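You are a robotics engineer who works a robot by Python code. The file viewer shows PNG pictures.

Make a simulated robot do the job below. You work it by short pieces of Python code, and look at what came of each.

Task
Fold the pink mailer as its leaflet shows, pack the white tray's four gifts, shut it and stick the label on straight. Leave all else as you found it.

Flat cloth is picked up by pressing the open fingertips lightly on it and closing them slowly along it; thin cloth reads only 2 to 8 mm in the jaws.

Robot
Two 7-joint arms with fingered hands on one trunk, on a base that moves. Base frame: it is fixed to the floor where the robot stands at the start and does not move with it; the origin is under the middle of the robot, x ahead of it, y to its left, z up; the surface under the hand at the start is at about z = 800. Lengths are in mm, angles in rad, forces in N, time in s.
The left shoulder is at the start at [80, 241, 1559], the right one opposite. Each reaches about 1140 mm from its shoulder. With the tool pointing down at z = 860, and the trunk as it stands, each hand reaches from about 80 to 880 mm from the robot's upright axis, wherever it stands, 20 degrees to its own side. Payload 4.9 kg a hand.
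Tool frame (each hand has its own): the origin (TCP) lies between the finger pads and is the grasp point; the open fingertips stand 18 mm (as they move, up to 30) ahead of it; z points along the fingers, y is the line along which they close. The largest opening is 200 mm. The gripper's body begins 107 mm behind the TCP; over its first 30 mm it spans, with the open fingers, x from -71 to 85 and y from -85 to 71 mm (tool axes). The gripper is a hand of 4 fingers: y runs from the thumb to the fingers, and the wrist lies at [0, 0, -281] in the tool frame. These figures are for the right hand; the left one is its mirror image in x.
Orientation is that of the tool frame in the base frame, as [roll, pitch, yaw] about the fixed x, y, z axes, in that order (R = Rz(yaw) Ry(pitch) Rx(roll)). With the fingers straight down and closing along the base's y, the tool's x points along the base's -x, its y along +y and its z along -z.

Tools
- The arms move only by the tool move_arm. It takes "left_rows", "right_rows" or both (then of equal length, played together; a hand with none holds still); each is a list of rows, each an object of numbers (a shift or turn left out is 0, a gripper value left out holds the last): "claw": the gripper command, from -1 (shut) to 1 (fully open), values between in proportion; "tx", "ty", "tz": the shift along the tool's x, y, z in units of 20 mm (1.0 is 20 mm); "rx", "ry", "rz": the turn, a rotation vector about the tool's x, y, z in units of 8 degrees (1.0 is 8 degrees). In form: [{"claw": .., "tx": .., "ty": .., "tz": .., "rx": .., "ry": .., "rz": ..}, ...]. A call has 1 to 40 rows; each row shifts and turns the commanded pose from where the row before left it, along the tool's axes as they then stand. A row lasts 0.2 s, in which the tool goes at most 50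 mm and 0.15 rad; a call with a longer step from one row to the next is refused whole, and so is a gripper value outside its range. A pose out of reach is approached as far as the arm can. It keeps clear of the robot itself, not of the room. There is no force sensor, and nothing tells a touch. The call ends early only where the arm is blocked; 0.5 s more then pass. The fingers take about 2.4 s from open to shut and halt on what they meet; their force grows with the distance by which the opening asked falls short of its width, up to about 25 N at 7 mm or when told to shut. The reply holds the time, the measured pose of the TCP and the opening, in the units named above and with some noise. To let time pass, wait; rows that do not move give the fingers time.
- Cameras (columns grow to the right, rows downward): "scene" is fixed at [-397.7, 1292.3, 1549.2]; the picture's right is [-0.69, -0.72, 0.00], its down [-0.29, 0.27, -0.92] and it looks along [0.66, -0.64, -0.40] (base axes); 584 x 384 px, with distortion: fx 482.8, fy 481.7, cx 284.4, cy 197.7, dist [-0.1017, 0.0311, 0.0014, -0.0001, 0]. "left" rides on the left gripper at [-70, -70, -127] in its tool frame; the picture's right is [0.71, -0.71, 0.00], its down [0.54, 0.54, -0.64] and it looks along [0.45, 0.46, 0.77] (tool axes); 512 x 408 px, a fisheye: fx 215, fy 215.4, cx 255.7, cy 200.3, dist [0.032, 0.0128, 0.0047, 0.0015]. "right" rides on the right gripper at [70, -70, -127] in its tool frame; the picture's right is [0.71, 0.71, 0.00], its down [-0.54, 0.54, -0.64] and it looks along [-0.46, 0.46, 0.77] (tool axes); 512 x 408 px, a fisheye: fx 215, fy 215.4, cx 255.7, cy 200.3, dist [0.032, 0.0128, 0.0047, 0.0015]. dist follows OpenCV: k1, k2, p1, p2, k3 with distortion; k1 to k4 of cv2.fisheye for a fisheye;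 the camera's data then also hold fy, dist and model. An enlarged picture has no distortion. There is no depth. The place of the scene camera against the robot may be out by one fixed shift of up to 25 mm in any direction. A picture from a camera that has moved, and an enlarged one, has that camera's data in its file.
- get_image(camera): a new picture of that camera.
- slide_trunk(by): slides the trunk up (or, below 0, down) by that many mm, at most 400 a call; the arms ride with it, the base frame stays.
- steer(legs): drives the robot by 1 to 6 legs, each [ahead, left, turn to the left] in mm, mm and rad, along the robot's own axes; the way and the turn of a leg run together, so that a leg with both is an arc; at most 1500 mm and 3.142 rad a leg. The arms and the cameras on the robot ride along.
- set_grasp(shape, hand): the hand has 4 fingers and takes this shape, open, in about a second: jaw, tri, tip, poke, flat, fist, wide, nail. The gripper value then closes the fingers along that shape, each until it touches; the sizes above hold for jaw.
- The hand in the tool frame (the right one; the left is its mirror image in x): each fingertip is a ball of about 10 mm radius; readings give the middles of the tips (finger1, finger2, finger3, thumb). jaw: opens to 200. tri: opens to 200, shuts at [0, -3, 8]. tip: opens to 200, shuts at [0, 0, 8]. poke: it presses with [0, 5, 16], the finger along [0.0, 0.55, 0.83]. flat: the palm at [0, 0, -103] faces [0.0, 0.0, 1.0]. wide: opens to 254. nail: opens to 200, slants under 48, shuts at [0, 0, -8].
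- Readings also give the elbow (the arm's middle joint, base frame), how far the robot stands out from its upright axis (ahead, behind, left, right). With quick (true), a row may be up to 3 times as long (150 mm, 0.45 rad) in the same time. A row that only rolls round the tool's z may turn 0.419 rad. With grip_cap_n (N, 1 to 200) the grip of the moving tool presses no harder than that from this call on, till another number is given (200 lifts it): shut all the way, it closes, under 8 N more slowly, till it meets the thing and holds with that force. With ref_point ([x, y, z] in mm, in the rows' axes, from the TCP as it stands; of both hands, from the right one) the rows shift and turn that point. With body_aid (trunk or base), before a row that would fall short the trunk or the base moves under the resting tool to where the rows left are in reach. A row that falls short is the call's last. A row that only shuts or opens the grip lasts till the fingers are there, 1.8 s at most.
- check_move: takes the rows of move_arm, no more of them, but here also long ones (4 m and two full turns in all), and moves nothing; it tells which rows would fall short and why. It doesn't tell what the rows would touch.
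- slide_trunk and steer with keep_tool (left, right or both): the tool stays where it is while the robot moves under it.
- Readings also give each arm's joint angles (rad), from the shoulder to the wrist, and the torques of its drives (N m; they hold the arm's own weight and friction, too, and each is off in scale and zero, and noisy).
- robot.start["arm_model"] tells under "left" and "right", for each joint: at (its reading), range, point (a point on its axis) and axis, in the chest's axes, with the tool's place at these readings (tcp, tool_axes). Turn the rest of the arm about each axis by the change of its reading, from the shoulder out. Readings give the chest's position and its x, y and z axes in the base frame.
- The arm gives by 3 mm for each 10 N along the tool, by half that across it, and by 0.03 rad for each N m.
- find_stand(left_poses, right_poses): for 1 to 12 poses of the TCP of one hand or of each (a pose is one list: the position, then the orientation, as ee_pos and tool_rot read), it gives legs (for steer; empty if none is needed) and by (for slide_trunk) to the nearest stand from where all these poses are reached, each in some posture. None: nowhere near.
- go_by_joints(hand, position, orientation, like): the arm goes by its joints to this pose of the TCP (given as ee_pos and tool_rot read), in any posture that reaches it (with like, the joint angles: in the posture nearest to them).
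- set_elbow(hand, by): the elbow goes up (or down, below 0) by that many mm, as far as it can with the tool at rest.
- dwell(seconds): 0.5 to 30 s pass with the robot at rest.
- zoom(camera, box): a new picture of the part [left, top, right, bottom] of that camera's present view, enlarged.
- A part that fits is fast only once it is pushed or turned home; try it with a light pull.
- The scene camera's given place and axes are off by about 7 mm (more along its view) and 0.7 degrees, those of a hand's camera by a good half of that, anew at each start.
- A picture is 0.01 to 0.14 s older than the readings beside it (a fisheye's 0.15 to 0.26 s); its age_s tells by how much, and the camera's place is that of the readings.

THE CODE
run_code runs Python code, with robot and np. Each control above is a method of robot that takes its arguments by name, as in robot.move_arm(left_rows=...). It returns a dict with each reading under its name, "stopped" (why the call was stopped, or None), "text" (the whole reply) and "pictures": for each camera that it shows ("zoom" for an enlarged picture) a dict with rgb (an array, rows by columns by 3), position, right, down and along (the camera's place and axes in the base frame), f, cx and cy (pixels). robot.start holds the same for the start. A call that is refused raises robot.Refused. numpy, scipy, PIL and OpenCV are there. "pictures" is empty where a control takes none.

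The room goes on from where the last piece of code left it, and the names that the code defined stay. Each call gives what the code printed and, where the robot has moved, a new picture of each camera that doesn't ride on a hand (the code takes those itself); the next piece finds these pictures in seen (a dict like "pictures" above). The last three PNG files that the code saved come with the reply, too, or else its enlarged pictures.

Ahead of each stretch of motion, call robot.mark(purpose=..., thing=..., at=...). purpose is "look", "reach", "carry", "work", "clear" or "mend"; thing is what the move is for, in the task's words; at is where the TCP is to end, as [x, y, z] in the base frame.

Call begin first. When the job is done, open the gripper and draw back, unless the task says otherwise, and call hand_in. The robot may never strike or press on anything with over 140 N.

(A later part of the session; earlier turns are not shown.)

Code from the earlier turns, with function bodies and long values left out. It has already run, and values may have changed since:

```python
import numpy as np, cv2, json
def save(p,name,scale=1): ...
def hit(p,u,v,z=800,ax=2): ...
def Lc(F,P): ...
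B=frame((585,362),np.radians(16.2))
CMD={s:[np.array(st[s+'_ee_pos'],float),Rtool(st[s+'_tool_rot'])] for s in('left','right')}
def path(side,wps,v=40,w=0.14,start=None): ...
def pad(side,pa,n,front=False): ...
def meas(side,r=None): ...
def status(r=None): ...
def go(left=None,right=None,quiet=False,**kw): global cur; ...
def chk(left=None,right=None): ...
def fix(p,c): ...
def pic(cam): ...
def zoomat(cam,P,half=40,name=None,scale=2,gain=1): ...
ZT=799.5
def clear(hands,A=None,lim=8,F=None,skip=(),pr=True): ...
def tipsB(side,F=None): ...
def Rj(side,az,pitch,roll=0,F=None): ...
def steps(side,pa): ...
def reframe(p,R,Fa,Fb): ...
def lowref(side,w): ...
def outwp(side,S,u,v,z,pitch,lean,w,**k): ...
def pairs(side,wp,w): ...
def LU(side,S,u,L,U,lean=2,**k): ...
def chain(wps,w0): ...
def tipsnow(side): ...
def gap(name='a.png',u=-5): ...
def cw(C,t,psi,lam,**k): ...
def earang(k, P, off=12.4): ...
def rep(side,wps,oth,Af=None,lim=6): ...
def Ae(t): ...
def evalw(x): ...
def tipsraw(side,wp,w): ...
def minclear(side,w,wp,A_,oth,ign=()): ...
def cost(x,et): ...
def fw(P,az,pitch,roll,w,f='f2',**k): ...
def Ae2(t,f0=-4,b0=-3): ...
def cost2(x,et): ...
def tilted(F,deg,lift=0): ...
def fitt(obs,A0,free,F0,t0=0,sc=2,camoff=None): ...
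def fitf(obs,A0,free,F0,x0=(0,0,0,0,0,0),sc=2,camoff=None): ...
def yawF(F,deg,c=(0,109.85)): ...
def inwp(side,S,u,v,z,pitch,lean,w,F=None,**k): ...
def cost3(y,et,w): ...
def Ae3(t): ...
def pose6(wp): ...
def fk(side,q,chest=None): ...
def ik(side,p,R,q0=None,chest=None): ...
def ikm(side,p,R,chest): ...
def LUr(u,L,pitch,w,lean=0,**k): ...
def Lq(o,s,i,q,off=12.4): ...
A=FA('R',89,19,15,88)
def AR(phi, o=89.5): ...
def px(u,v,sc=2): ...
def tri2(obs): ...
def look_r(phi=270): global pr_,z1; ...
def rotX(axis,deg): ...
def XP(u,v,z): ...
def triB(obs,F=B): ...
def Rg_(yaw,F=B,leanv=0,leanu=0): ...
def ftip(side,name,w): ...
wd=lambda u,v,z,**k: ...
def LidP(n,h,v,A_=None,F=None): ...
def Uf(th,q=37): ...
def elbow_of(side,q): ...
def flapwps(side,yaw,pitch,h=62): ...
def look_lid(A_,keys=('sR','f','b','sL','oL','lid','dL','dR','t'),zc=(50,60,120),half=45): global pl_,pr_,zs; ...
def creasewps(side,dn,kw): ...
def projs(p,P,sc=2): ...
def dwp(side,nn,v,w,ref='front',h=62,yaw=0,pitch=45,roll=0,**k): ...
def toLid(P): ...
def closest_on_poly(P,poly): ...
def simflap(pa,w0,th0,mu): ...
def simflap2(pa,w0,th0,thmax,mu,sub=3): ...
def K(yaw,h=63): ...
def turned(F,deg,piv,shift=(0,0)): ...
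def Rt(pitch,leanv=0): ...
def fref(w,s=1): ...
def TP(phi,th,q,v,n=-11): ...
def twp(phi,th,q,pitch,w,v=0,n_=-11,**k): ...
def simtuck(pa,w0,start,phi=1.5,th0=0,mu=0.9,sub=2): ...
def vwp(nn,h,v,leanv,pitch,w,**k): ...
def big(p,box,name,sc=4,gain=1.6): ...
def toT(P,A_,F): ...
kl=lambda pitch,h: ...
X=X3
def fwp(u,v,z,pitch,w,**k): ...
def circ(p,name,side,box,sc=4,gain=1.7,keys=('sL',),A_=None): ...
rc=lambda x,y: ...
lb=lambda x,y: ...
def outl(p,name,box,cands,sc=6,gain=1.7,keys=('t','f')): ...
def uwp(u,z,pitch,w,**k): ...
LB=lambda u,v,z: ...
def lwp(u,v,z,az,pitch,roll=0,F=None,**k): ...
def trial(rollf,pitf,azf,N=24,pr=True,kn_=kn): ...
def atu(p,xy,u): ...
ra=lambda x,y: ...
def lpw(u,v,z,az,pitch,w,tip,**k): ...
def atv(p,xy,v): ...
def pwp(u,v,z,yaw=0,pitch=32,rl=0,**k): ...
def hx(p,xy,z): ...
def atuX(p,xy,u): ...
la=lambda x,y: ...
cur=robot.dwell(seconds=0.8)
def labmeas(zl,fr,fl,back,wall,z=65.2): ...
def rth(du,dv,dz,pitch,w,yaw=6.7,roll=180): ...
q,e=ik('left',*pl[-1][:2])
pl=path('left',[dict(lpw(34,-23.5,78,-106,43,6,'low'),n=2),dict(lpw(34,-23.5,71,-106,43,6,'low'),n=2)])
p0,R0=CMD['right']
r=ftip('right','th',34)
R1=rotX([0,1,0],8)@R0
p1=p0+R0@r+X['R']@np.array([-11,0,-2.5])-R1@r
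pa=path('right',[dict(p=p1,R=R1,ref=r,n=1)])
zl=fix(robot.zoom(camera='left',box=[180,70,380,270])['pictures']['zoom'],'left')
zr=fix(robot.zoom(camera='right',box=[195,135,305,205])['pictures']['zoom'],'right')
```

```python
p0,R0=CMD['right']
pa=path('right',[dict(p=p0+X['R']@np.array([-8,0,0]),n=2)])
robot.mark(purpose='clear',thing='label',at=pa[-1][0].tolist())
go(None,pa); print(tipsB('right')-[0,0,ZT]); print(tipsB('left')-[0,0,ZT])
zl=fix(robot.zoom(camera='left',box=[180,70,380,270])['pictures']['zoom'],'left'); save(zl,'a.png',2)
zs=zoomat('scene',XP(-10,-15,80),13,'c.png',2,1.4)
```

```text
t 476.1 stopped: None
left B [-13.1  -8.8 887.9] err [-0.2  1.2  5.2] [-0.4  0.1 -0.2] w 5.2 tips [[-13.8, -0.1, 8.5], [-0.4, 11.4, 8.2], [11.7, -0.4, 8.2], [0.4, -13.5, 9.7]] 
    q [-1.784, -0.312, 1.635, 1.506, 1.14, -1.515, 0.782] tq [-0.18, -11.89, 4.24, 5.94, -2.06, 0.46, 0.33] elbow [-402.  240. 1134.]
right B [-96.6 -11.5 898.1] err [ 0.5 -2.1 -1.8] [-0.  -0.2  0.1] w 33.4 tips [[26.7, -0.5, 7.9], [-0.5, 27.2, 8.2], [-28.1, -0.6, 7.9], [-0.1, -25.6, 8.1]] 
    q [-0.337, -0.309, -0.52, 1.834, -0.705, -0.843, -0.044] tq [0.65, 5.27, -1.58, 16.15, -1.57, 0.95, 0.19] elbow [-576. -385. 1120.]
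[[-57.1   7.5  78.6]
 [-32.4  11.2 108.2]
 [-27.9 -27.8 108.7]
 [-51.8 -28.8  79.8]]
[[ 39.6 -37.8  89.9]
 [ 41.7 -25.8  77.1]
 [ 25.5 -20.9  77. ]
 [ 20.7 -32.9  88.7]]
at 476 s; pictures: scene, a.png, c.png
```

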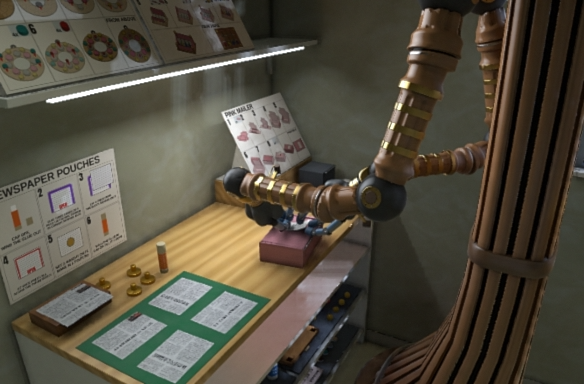

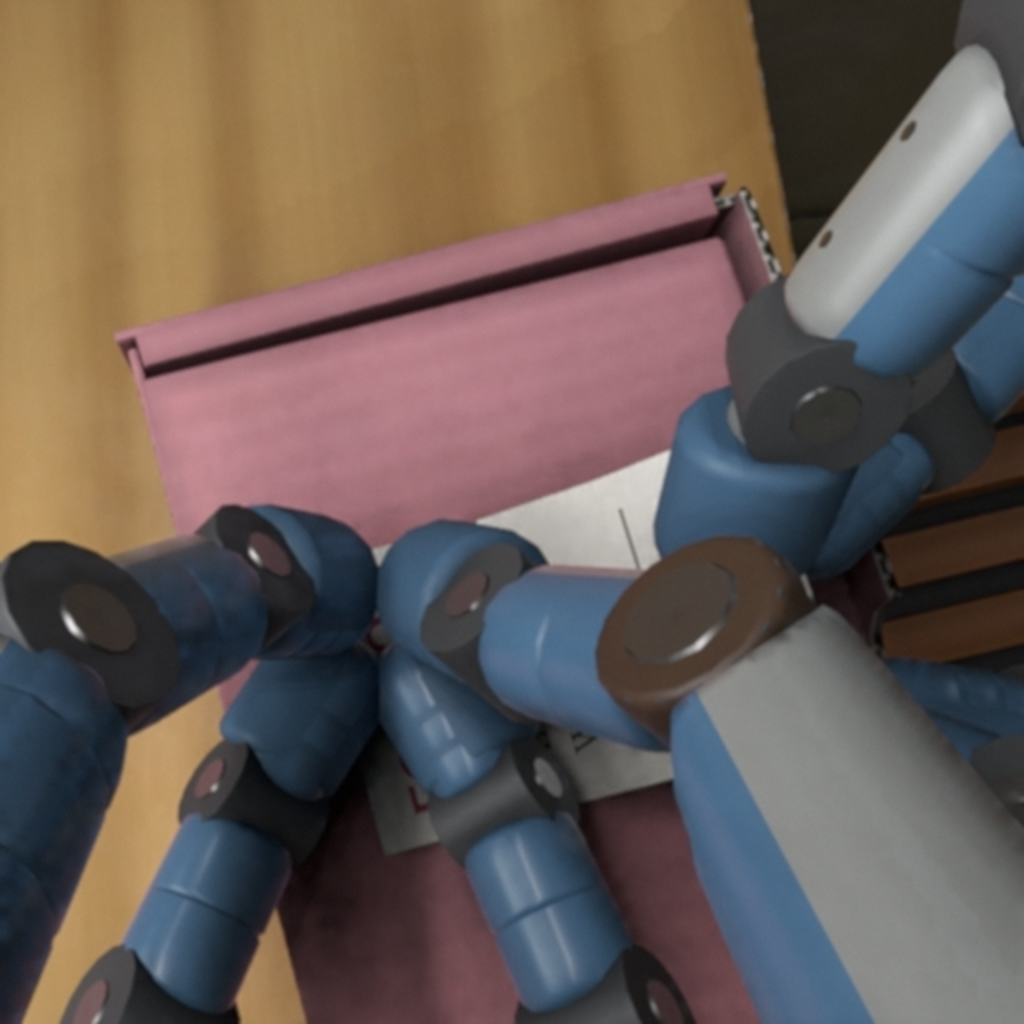

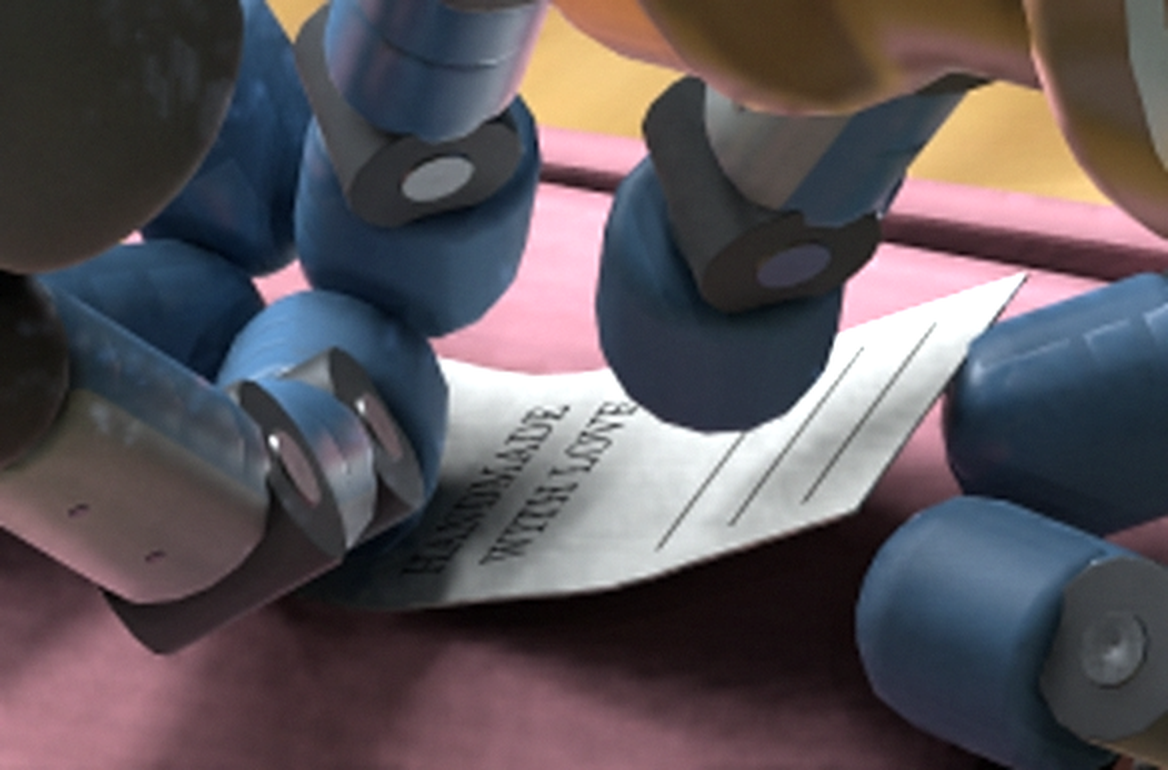

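```python
p0,R0=CMD['right']; r=ftip('right','th',34)
R1=rotX([0,1,0],14)@R0
pa=path('right',[dict(p=p0+X['R']@np.array([-18,0,2]),n=1),dict(p=p0+R0@r+X['R']@np.array([-34,0,34])-R1@r,R=R1,ref=r,n=2)])
robot.mark(purpose='clear',thing='label',at=pa[-1][0].tolist())
go(None,pa)
zl=fix(robot.zoom(camera='left',box=[180,70,380,270])['pictures']['zoom'],'left'); save(zl,'a.png',2)
zr=fix(robot.zoom(camera='right',box=[170,90,380,210])['pictures']['zoom'],'right'); zr['rgb']=np.clip(zr['rgb']*1.5,0,255).astype('uint8'); save(zr,'b.png',2)
zs=zoomat('scene',XP(-10,-15,70),18,'c.png',2,1.3)
```

```text
t 477.4 stopped: None
left B [-13.4  -9.1 888.3] err [-0.5  0.8  5.6] [-0.4  0.1 -0.2] w 5.7 tips [[-13.8, -0.1, 8.5], [0.1, 11.9, 7.9], [11.9, 0.0, 8.0], [0.0, -12.8, 8.1]] 
    q [-1.785, -0.312, 1.635, 1.506, 1.14, -1.515, 0.782] tq [-0.85, -13.03, 4.26, 4.61, -2.4, 0.87, 0.33] elbow [-402.  240. 1134.]
right B [-123.9  -16.1  931.2] err [ 2.1 -1.3 -1.2] [-0.4  0.   0. ] w 33.4 tips [[26.7, -0.5, 7.9], [-0.5, 27.2, 8.2], [-28.1, -0.6, 7.9], [-0.1, -25.6, 8.1]] 
    q [-0.328, -0.262, -0.541, 1.995, -0.443, -1.215, -0.236] tq [1.17, 6.46, -0.87, 15.84, -1.19, 0.85, 0.15] elbow [-558. -379. 1117.]
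at 477 s; pictures: scene, a.png, b.png, c.png
```

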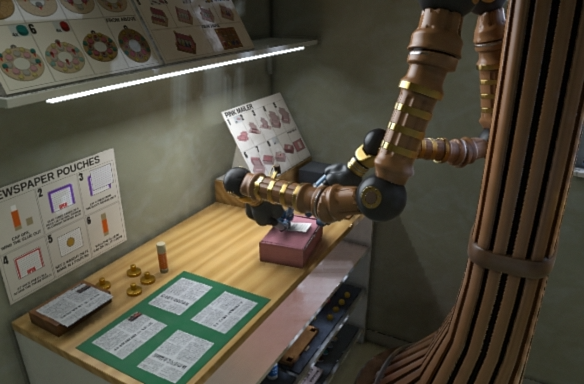

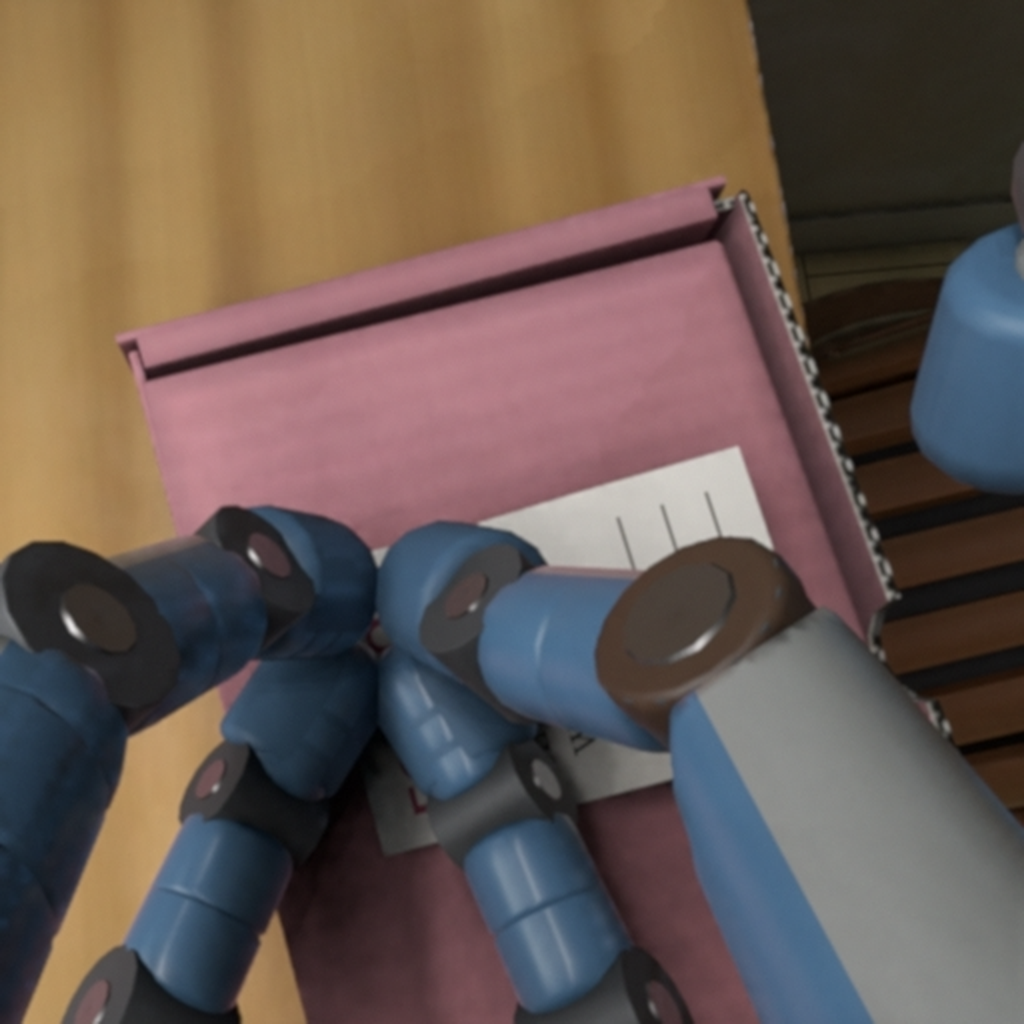

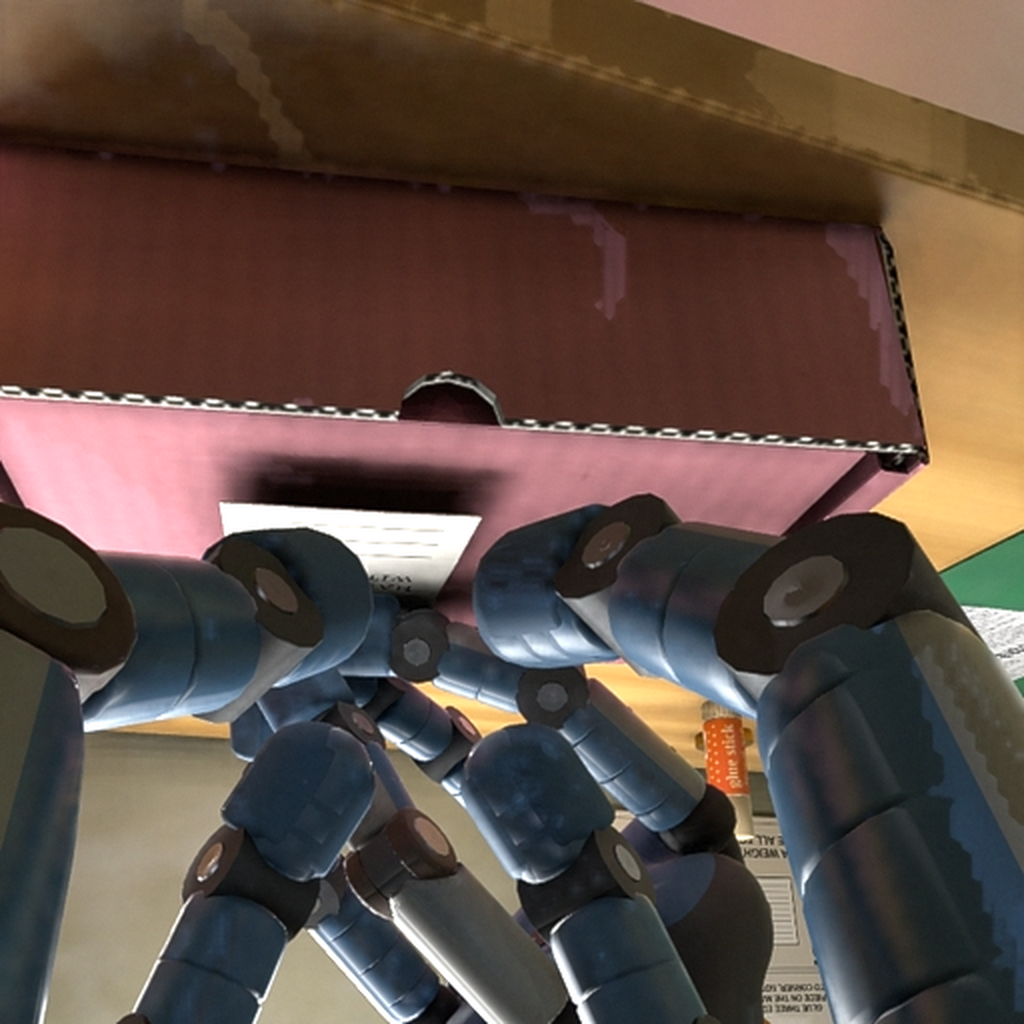

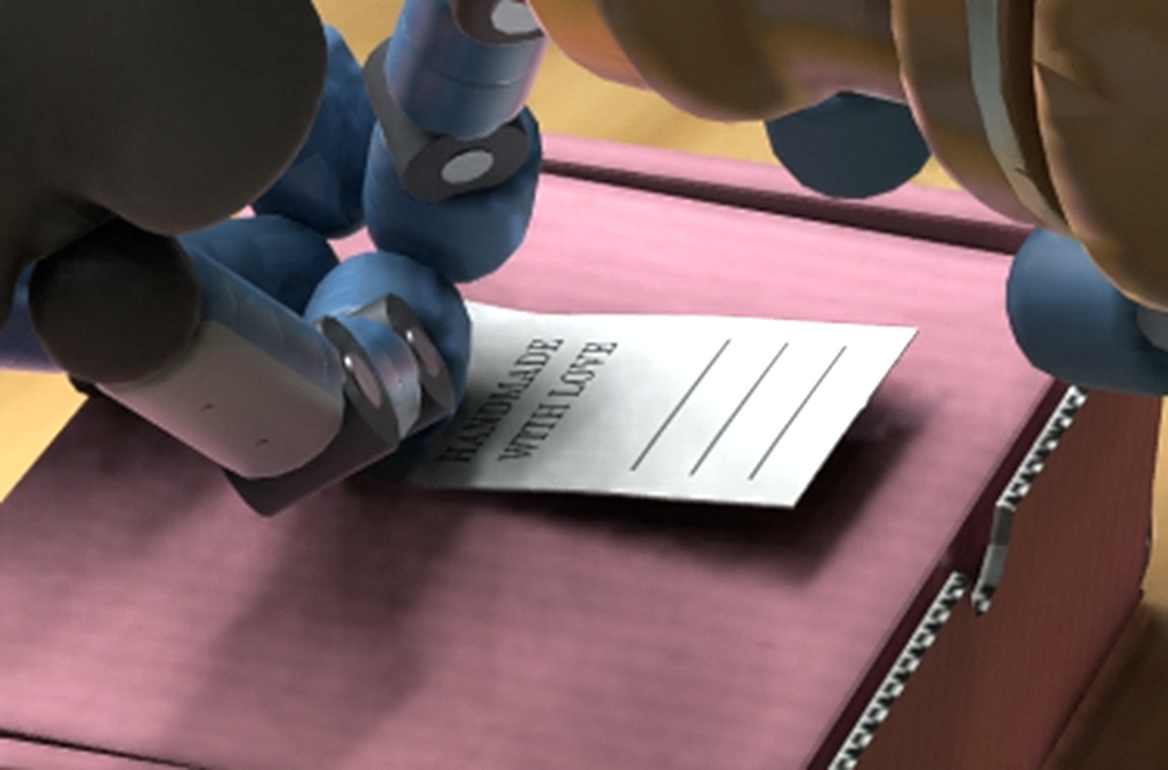

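```python
w0,w1=hx(zl,(115,336),65.6),hx(zl,(724,178),65.6); b0,b1=hx(zl,(155,460),65.4),hx(zl,(298,1000),65.4)
print('wall',w0,w1,'back',b0,b1)
print('far-left',hx(zl,(385,856),65.2),'left edge',hx(zl,(435,842),65),hx(zl,(585,804),66),'right edge',hx(zl,(377,549),65),hx(zl,(480,521),65))
print(triB([(zr,(219,502)),(zl,(739,446))],X),triB([(zr,(219,502)),(zs,(918,327))],X),triB([(zr,(481,517)),(zs,(793,507))],X))
print('notch',atuX(zr,(400,418),-73),atuX(zr,(501,424),-73))
```

```text
wall [  65.7 -111.7   65.6] [ -71.  -110.8   65.6] back [ 64.4 -82.8  65.4] [64.8 30.2 65.4]
far-left [41.1  8.6 65.2] left edge [30.8  8.8 65. ] [ 0.2  9.9 66. ] right edge [ 25.2 -51.7  65. ] [  3.  -51.5  65. ]
(array([-50.3, -50.1, 871.7]), [0.1, 0.1]) (array([-50.4, -50.1, 871.2]), [0.6, 0.6]) (array([-49. ,   9.7, 870.5]), [0.9, 0.9])
notch [-73.  -12.2  64.2] [-73.    8.9  64.1]
at 477 s; pictures: none, as the robot has not moved
```

```python
print(status())
```

```text
t 477.4 stopped: None
left B [-13.4  -9.1 888.3] err [-0.5  0.8  5.6] [-0.4  0.1 -0.2] w 5.7 tips [[-13.8, -0.1, 8.5], [0.1, 11.9, 7.9], [11.9, 0.0, 8.0], [0.0, -12.8, 8.1]] 
    q [-1.785, -0.312, 1.635, 1.506, 1.14, -1.515, 0.782] tq [-0.85, -13.03, 4.26, 4.61, -2.4, 0.87, 0.33] elbow [-402.  240. 1134.]
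right B [-123.9  -16.1  931.2] err [ 2.1 -1.3 -1.2] [-0.4  0.   0. ] w 33.4 tips [[26.7, -0.5, 7.9], [-0.5, 27.2, 8.2], [-28.1, -0.6, 7.9], [-0.1, -25.6, 8.1]] 
    q [-0.328, -0.262, -0.541, 1.995, -0.443, -1.215, -0.236] tq [1.17, 6.46, -0.87, 15.84, -1.19, 0.85, 0.15] elbow [-558. -379. 1117.]
None
at 477 s; pictures: none, as the robot has not moved
```

```python
pr_=pic('right'); pl_=pic('left')
save(pr_,'r.png',2); save(pl_,'l.png',2)
zs=zoomat('scene',XP(0,-20,65),30,'s.png',2)
print(tipsB('left')-[0,0,ZT], tipsB('right')-[0,0,ZT])
```

```text
[[ 39.2 -38.1  90.3]
 [ 41.5 -25.4  77.2]
 [ 25.4 -20.8  77.2]
 [ 21.5 -32.1  90. ]] [[-89.4   7.9 114.2]
 [-58.1  11.7 136.8]
 [-53.7 -27.2 136.5]
 [-84.  -28.4 114.3]]
at 477 s; pictures: r.png, l.png, s.png
```

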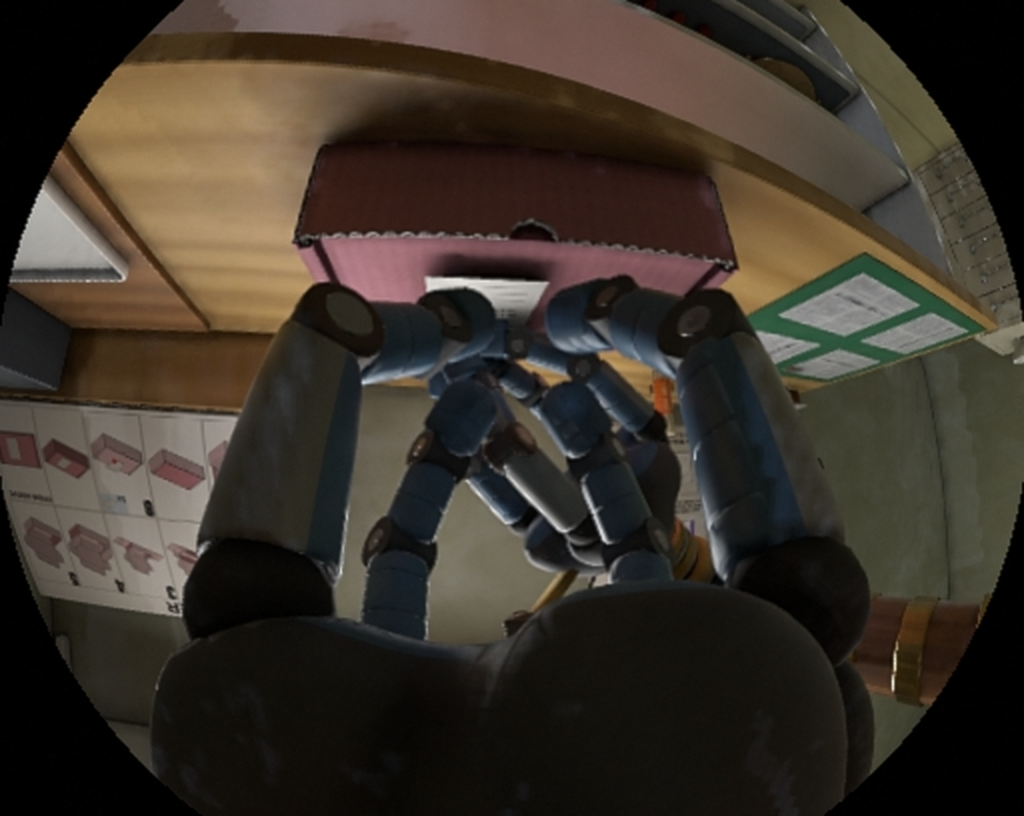

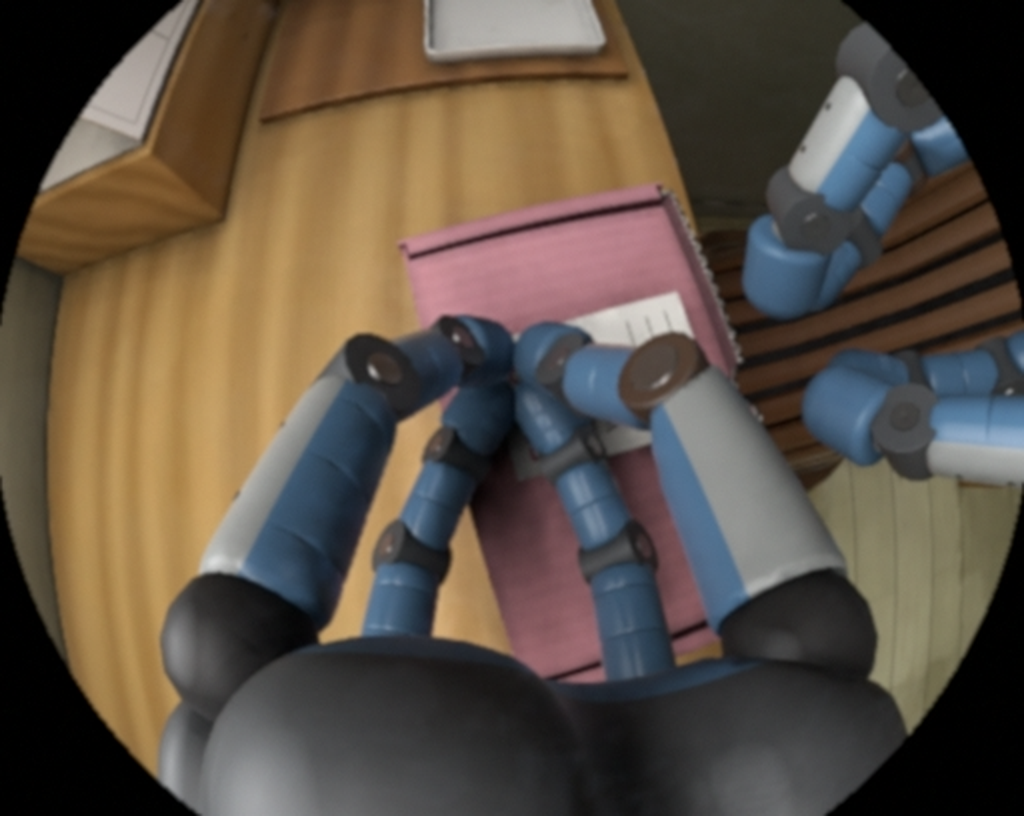

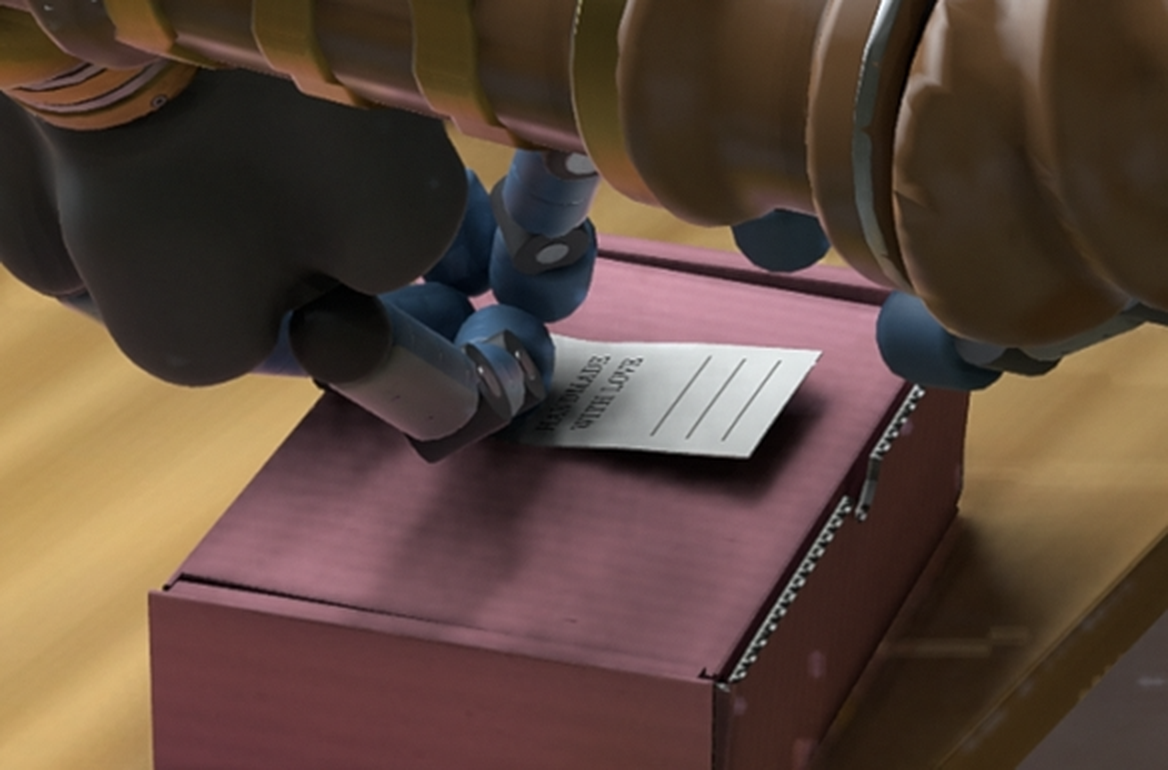

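```python
Lp,LR=meas('left')
print(Lc(X,CMD['right'][0])-[0,0,ZT], (CMD['right'][1].T@X['R']).round(2))
def rw(u,v,z,pitch,w,az=-0.4,tip='c',**k):
    R=Rj('right',az,pitch,180); r=np.array([0,0,8.]) if tip=='c' else fref(w,tip)
    return dict(p=XP(u,v,z)-R@r,R=R,ref=r,**k)
for pitch in (54,65,75,88):
  for w in (34,):
    for u in (-35,-25,-15,-5):
        d=rw(u,-20.6,75,pitch,w,tip=1)
        c=clear([('left','jaw',6,Lp,LR),('right','jaw',w,d['p'],d['R'])],None,8,pr=False)
        print(pitch,w,u,[x for x in c])
for u in (-45,-40):
    d=rw(u,-20.6,75,88,34,tip=1); print(u,clear([('left','jaw',6,Lp,LR),('right','jaw',34,d['p'],d['R'])],None,8,pr=False))
```

```text
[-78.22434507  -7.80826965 132.86076639] [[-0.65  0.64 -0.4 ]
 [ 0.48  0.76  0.43]
 [ 0.58  0.09 -0.81]]
54 34 -35 [(-2.3, 'th.prox', 'f2.prox')]
54 34 -25 [(-7.8, 'th.prox', 'f2.prox')]
54 34 -15 [(-14.9, 'th.prox', 'f2.prox')]
54 34 -5 [(-19.5, 'th.prox', 'f2.prox')]
65 34 -35 [(-10.3, 'th.prox', 'f2.prox')]
65 34 -25 [(-19.0, 'th.prox', 'f2.prox')]
65 34 -15 [(-20.1, 'th.prox', 'f2.prox')]
65 34 -5 [(-16.7, 'th.prox', 'f2.prox')]
75 34 -35 [(-19.6, 'th.prox', 'f2.prox')]
75 34 -25 [(-17.0, 'th.prox', 'f2.prox')]
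75 34 -15 [(-18.0, 'f3.dist', 'f2.tip')]
75 34 -5 [(-13.7, 'palm', 'palm')]
88 34 -35 [(-16.3, 'palm', 'palm')]
88 34 -25 [(-20.4, 'palm', 'palm')]
88 34 -15 [(-27.4, 'palm', 'palm')]
88 34 -5 [(-31.9, 'palm', 'palm')]
-45 [(-16.6, 'th.prox', 'f2.prox')]
-40 [(-13.4, 'palm', 'palm')]
at 477 s; pictures: none, as the robot has not moved
```

```python
Lp0,LR0=CMD['left']
zt=LR0[:,2]
print('left tool z in X',(X['R'].T@zt).round(2))
pl=path('left',[dict(p=Lp0+np.array([0,0,22.]),n=1),
                dict(p=Lp0+np.array([0,0,40.])+X['R']@np.array([25,30,0.]),n=1,g=20),
                dict(p=Lp0+np.array([0,0,130.])+X['R']@np.array([90,170,0.]),n=5,g=100,g0=20)])
UC,VC=-4.5,-20.6
def lidz(u): return 65.3-(64.6-u)/(64.6+70)*3.6
d0=rw(-72,-9,140,58,34,az=-2)
d1=rw(UC+29,VC,lidz(25)+11.5+14,90,2,n=6,g=2,g0=34)
pr=path('right',[dict(d0,n=2),d1])
print(steps(pl) if False else '', len(pl),len(pr))
n=max(len(pl),len(pr)); PL=pad('left',pl,n); PR=pad('right',pr,n)
for i in range(n):
    wl=[6,20,36,52,68,84,100,100,100][i]; wr=[34,34,29,24,18,13,8,2,2][i]
    print(i,(Lc(X,PL[i][0])-[0,0,ZT]).round(),(Lc(X,PR[i][0])-[0,0,ZT]).round(),clear([('left','jaw',wl,PL[i][0],PL[i][1]),('right','jaw',wr,PR[i][0],PR[i][1])],None,20,pr=False))
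chk(pl,pr)
```

```text
left tool z in X [-0.2  -0.7  -0.68]
 7 8
0 [ 34. -24. 105.] [-77.  -8. 140.] [(39.0, 'th.prox', 'f3.dist')]
1 [ 59.   6. 123.] [-76.  -9. 147.] []
2 [ 72.  34. 141.] [-60. -11. 139.] [(40.2, 'th.prox', 'f2.prox')]
3 [ 85.  62. 159.] [-43. -13. 131.] []
4 [ 98.  90. 177.] [-26. -15. 123.] []
5 [111. 118. 195.] [ -9. -17. 114.] []
6 [124. 146. 213.] [  8. -19. 106.] []
7 [124. 146. 213.] [ 25. -21.  98.] []
every row is in reach
left fingertips at the last pose, as now bent (base frame): [[591.0, 530.0, 1013.0], [588.0, 543.0, 1000.0], [571.0, 540.0, 1000.0], [573.0, 527.0, 1012.0]]
right fingertips at the last pose, as now bent (base frame): [[540.0, 356.0, 888.0], [574.0, 373.0, 888.0], [591.0, 339.0, 888.0], [558.0, 323.0, 888.0]]
at 477 s; pictures: scene
```

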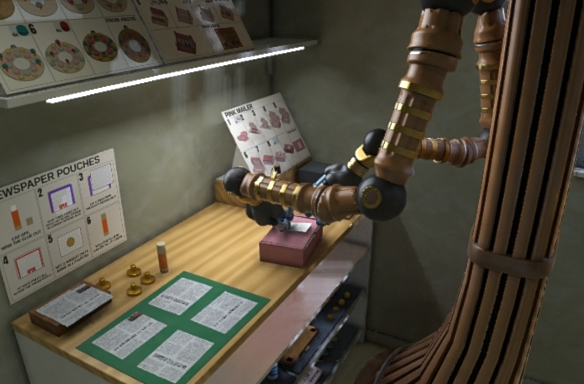

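```python
ps=pic('scene')
o=np.array(ps['position'])
for xy in [(48,101),(160,78),(291,50),(315,44)]:
    P=hit(ps,*xy,1300.); d=P-o
    a=Lc(B,o); b=Lc(B,P)
    print(xy,[ (a+(b-a)*(u-a[0])/(b[0]-a[0])).round() for u in (100,150,200,250)])
def segd(a0,a1,b0,b1):
    t=np.linspace(0,1,30)[:,None]; return np.linalg.norm((a0+(a1-a0)*t)[:,None]-(b0+(b1-b0)*t)[None],axis=2).min()
ql=np.array(cur['left_joint angles']); qr=np.array(cur['right_joint angles'])
for i in range(n):
    ql,el=ik('left',PL[i][0],PL[i][1],ql); qr,er=ik('right',PR[i][0],PR[i][1],qr)
    EL=elbow_of('left',ql); ER=elbow_of('right',qr)
    WL=PL[i][0]-281*PL[i][1][:,2]; WR=PR[i][0]-281*PR[i][1][:,2]
    print(i,ql.round(2),qr.round(2),'fore-fore',segd(EL,WL,ER,WR).round(),'foreL-handR',segd(EL,WL,WR,PR[i][0]).round(),'WL',Lc(B,WL).round(),'EL',Lc(B,EL).round())
```

```text
(48, 101) [array([ 100.,  647., 1372.]), array([ 150.,  614., 1361.]), array([ 200.,  581., 1351.]), array([ 250.,  548., 1340.])]
(160, 78) [array([ 100.,  354., 1369.]), array([ 150.,  302., 1358.]), array([ 200.,  251., 1347.]), array([ 250.,  199., 1336.])]
(291, 50) [array([ 100., -263., 1372.]), array([ 150., -354., 1361.]), array([ 200., -444., 1351.]), array([ 250., -534., 1340.])]
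(315, 44) [array([ 100., -442., 1377.]), array([ 150., -543., 1367.]), array([ 200., -644., 1356.]), array([ 250., -746., 1346.])]
0 [-1.8  -0.33  1.65  1.54  1.15 -1.53  0.82] [-0.32 -0.2  -0.59  1.98 -0.46 -1.32 -0.14] fore-fore 246.0 foreL-handR 226.0 WL [   6.  195. 1096.] EL [-983.  160. 1137.]
1 [-1.82 -0.49  1.57  1.53  1.31 -1.44  0.85] [-0.32 -0.15 -0.62  1.97 -0.47 -1.43 -0.05] fore-fore 267.0 foreL-handR 256.0 WL [  25.  229. 1114.] EL [-948.  213. 1166.]
2 [-1.82 -0.56  1.57  1.53  1.38 -1.44  0.85] [-0.3  -0.08 -0.61  1.92 -0.35 -1.51 -0.08] fore-fore 290.0 foreL-handR 283.0 WL [  33.  259. 1132.] EL [-935.  237. 1182.]
3 [-1.82 -0.63  1.57  1.52  1.45 -1.44  0.84] [-0.29  0.   -0.59  1.86 -0.24 -1.58 -0.1 ] fore-fore 312.0 foreL-handR 309.0 WL [  41.  289. 1150.] EL [-921.  259. 1200.]
4 [-1.82 -0.7   1.57  1.51  1.52 -1.45  0.83] [-0.28  0.08 -0.58  1.78 -0.13 -1.64 -0.12] fore-fore 335.0 foreL-handR 334.0 WL [  48.  318. 1168.] EL [-909.  280. 1219.]
5 [-1.82 -0.77  1.57  1.49  1.59 -1.45  0.81] [-0.28  0.16 -0.55  1.69 -0.03 -1.69 -0.13] fore-fore 359.0 foreL-handR 359.0 WL [  56.  348. 1186.] EL [-898.  299. 1239.]
6 [-1.82 -0.83  1.57  1.47  1.66 -1.45  0.79] [-0.29  0.24 -0.53  1.58  0.07 -1.72 -0.14] fore-fore 384.0 foreL-handR 384.0 WL [  64.  378. 1204.] EL [-888.  316. 1260.]
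7 [-1.82 -0.83  1.57  1.47  1.66 -1.45  0.79] [-0.3   0.33 -0.5   1.45  0.16 -1.74 -0.16] fore-fore 382.0 foreL-handR 382.0 WL [  64.  378. 1204.] EL [-888.  316. 1260.]
at 477 s; pictures: none, as the robot has not moved
```

```python
print(steps('left',pl),steps('right',pr))
robot.mark(purpose='reach',thing='label',at=[float(x) for x in d1['p']])
go(pl,pr)
print(tipsB('right')-[0,0,ZT])
zs=zoomat('scene',XP(0,-20,65),24,'s.png',2)
zr=zoomat('right',XP(-5,-20,65),70,'r.png',2)
zl=zoomat('left',XP(-5,-20,65),50,'l.png',2)
```

```text
[(22, np.float64(0.0)), (43, np.float64(0.0)), (36, np.float64(0.0)), (36, np.float64(0.0)), (36, np.float64(0.0)), (36, np.float64(0.0)), (36, np.float64(0.0))] [(7, np.float64(4.9)), (7, np.float64(4.9)), (19, np.float64(5.3)), (19, np.float64(5.3)), (19, np.float64(5.3)), (19, np.float64(5.3)), (19, np.float64(5.3)), (19, np.float64(5.3))]
t 479.5 stopped: None
left B [  45.   174.8 1011.6] err [ 0.8  1.1 -1.1] [-0.2  0.1 -0.1] w 99.1 tips [[-58.8, -0.1, 8.3], [-0.1, 59.4, 7.9], [58.9, 0.3, 7.8], [-0.3, -59.9, 7.4]] 
    q [-1.85, -0.689, 1.768, 1.471, 1.496, -1.625, 0.798] tq [-2.14, -24.69, 11.4, 9.33, 1.57, -0.11, 0.39] elbow [-352.  382. 1220.]
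right B [-21.9  -8.2 897.8] err [0.8 0.2 0.6] [-0.6 -0.  -0. ] w 0.0 tips [[10.3, 0.1, 11.6], [-0.2, 12.4, 10.2], [-11.0, 0.3, 10.1], [0.1, -10.5, 9.8]] 
    q [-0.271, 0.312, -0.538, 1.489, 0.154, -1.758, -0.15] tq [0.99, 22.27, 3.52, 14.79, -0.75, -0.21, 0.11] elbow [-315. -305. 1143.]
[[ 18.2 -13.2  86.6]
 [ 34.3 -12.1  88. ]
 [ 33.3 -28.2  88.3]
 [ 17.8 -27.9  88.6]]
at 480 s; pictures: scene, s.png, r.png, l.png
```

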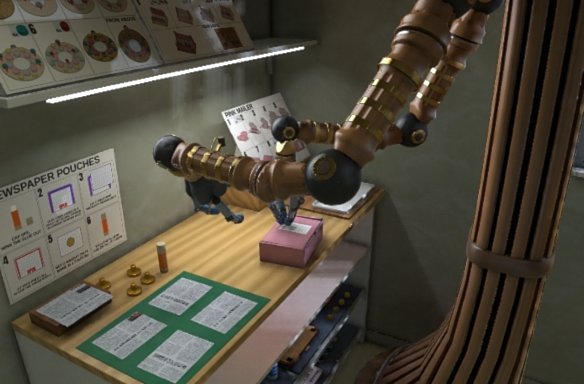

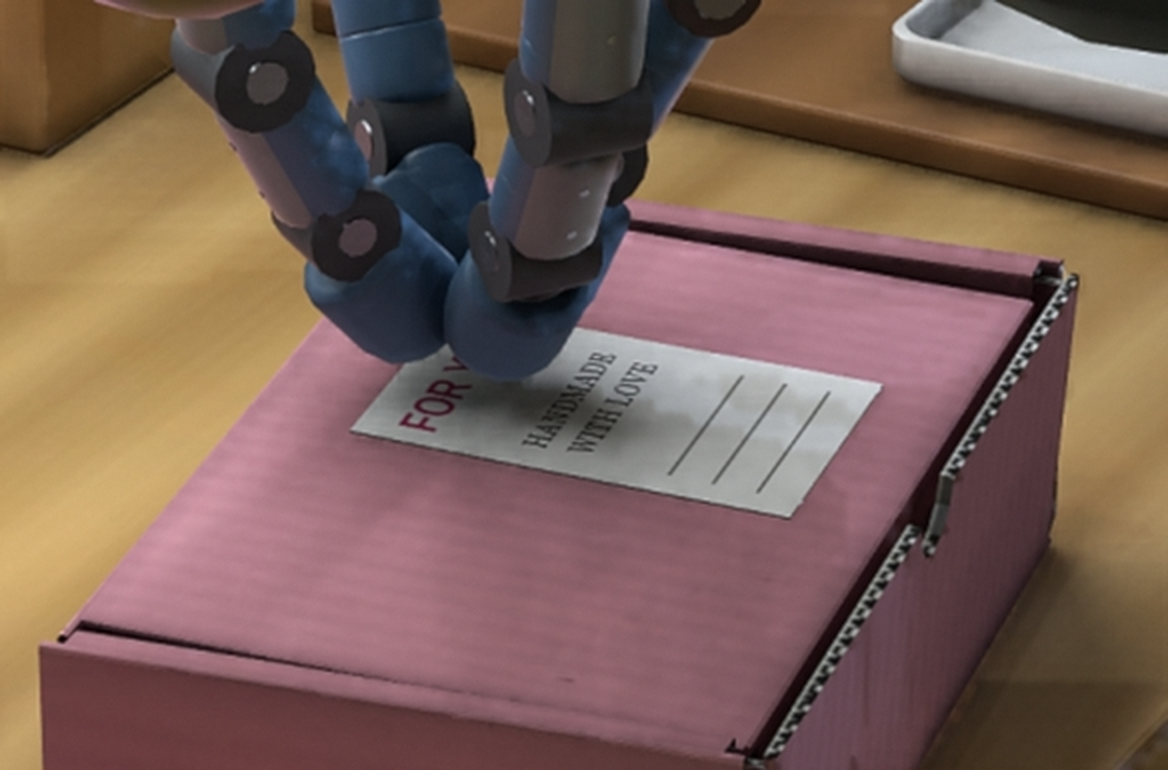

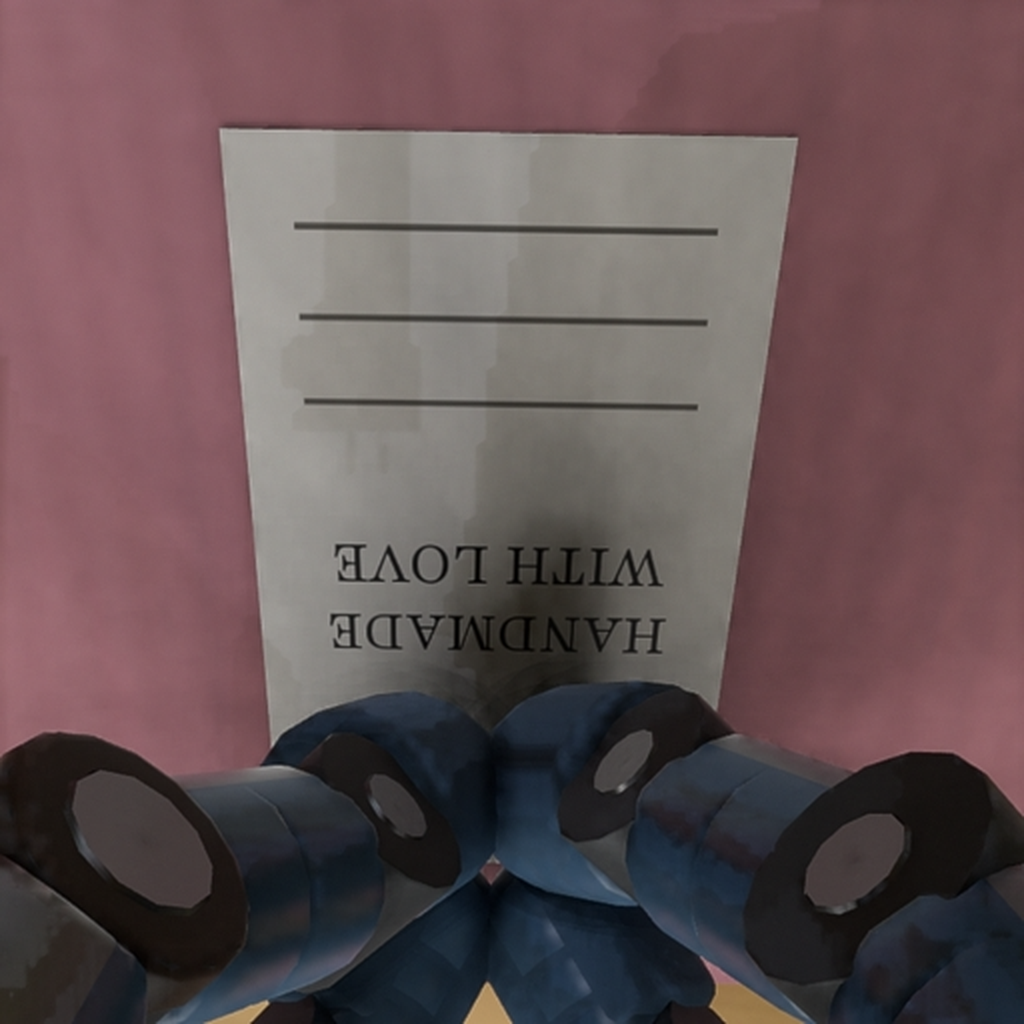

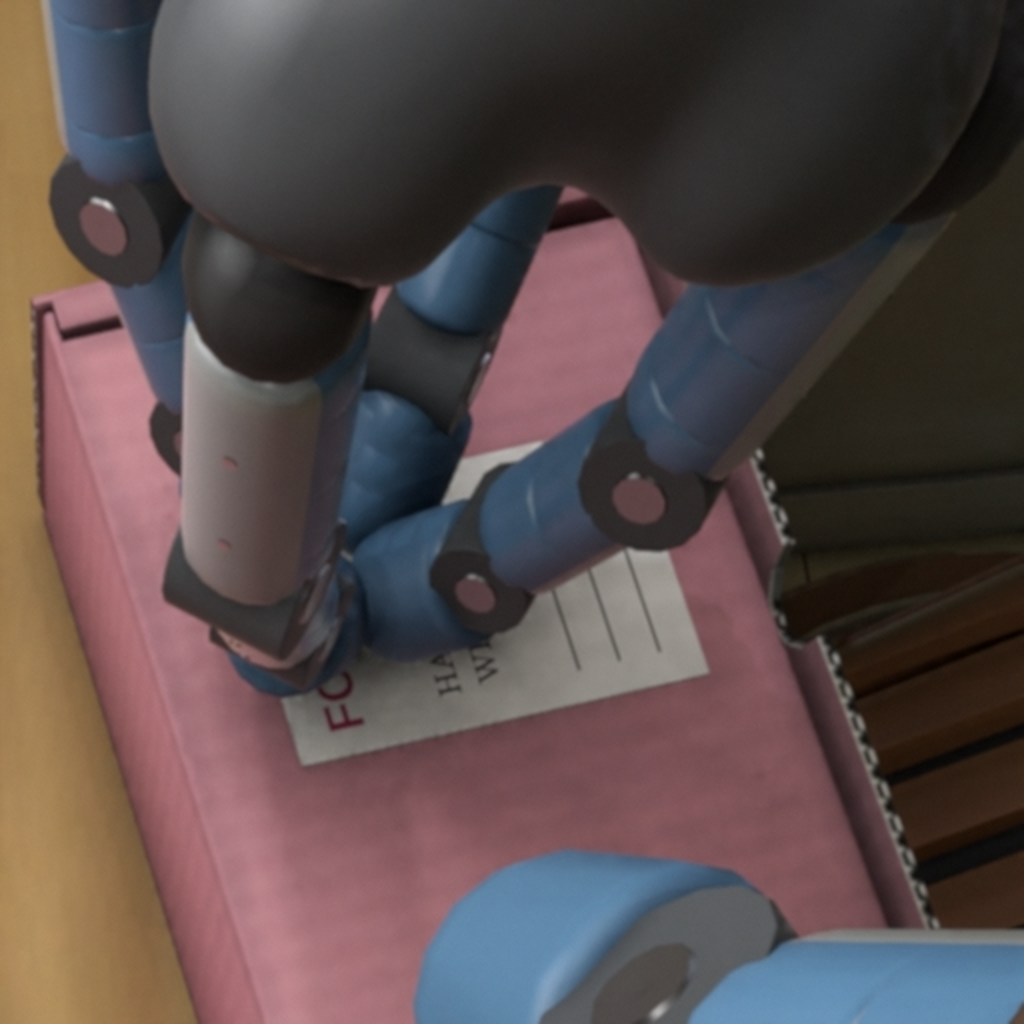

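```python
def dab(du,w,depth=9,tipz=10.3,hold=1,first=False):
    u=UC+du; zc=lidz(u)+11.5+(tipz-8)
    out=[]
    if not first: out.append(rw(u,VC,zc+9,91,w,n=2 if w>10 else 1,g=w))
    out+= [rw(u,VC,zc-depth,91,w,n=2), rw(u,VC,zc-depth,91,w,n=hold)]
    return out
def up(du,w,tipz=10.3,h=9):
    u=UC+du; return [rw(u,VC,lidz(u)+11.5+(tipz-8)+h,91,w,n=1)]
wps=dab(29,2,first=True)+up(29,2)+dab(0,2)
pr=path('right',wps); print(steps('right',pr))
robot.mark(purpose='work',thing='label',at=[float(x) for x in wps[-1]['p']])
go(None,pr)
print(tipsB('right')-[0,0,ZT], 'lid',lidz(UC))
zs=zoomat('scene',XP(0,-20,65),24,'s.png',2)
zl=zoomat('left',XP(-5,-20,65),50,'l.png',2)
```

```text
[(10, np.float64(0.5)), (10, np.float64(0.5)), (0, np.float64(0.0)), (18, np.float64(0.0)), (29, np.float64(0.0)), (9, np.float64(0.0)), (9, np.float64(0.0)), (0, np.float64(0.0))]
t 481.3 stopped: None
left B [  44.3  172.5 1011.8] err [ 0.  -1.2 -0.9] [-0.2  0.1 -0.1] w 99.6 tips [[-59.4, 0.4, 8.1], [0.0, 60.4, 8.3], [60.2, -0.3, 8.9], [-0.3, -59.9, 7.4]] 
    q [-1.855, -0.689, 1.77, 1.461, 1.497, -1.621, 0.792] tq [-1.28, -25.12, 10.97, 9.16, 1.58, -0.16, 0.39] elbow [-351.  379. 1221.]
right B [-50.3 -14.1 885. ] err [ 0.7 -0.3  9.2] [-0.2 -0.3 -0.1] w 0.0 tips [[10.8, 0.5, 9.8], [0.0, 10.1, 9.0], [-9.2, 0.2, 9.2], [0.0, -9.4, 10.4]] 
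    q [-0.271, 0.26, -0.541, 1.52, 0.138, -1.754, -0.143] tq [0.49, 11.19, 2.06, 4.97, -0.56, 1.25, 0.15] elbow [-334. -316. 1138.]
[[-11.1 -13.1  75.8]
 [  3.4 -14.   76.4]
 [  2.8 -27.5  76.2]
 [-10.5 -27.7  75.2]] lid 63.4518573551263
at 481 s; pictures: scene, s.png, l.png
```

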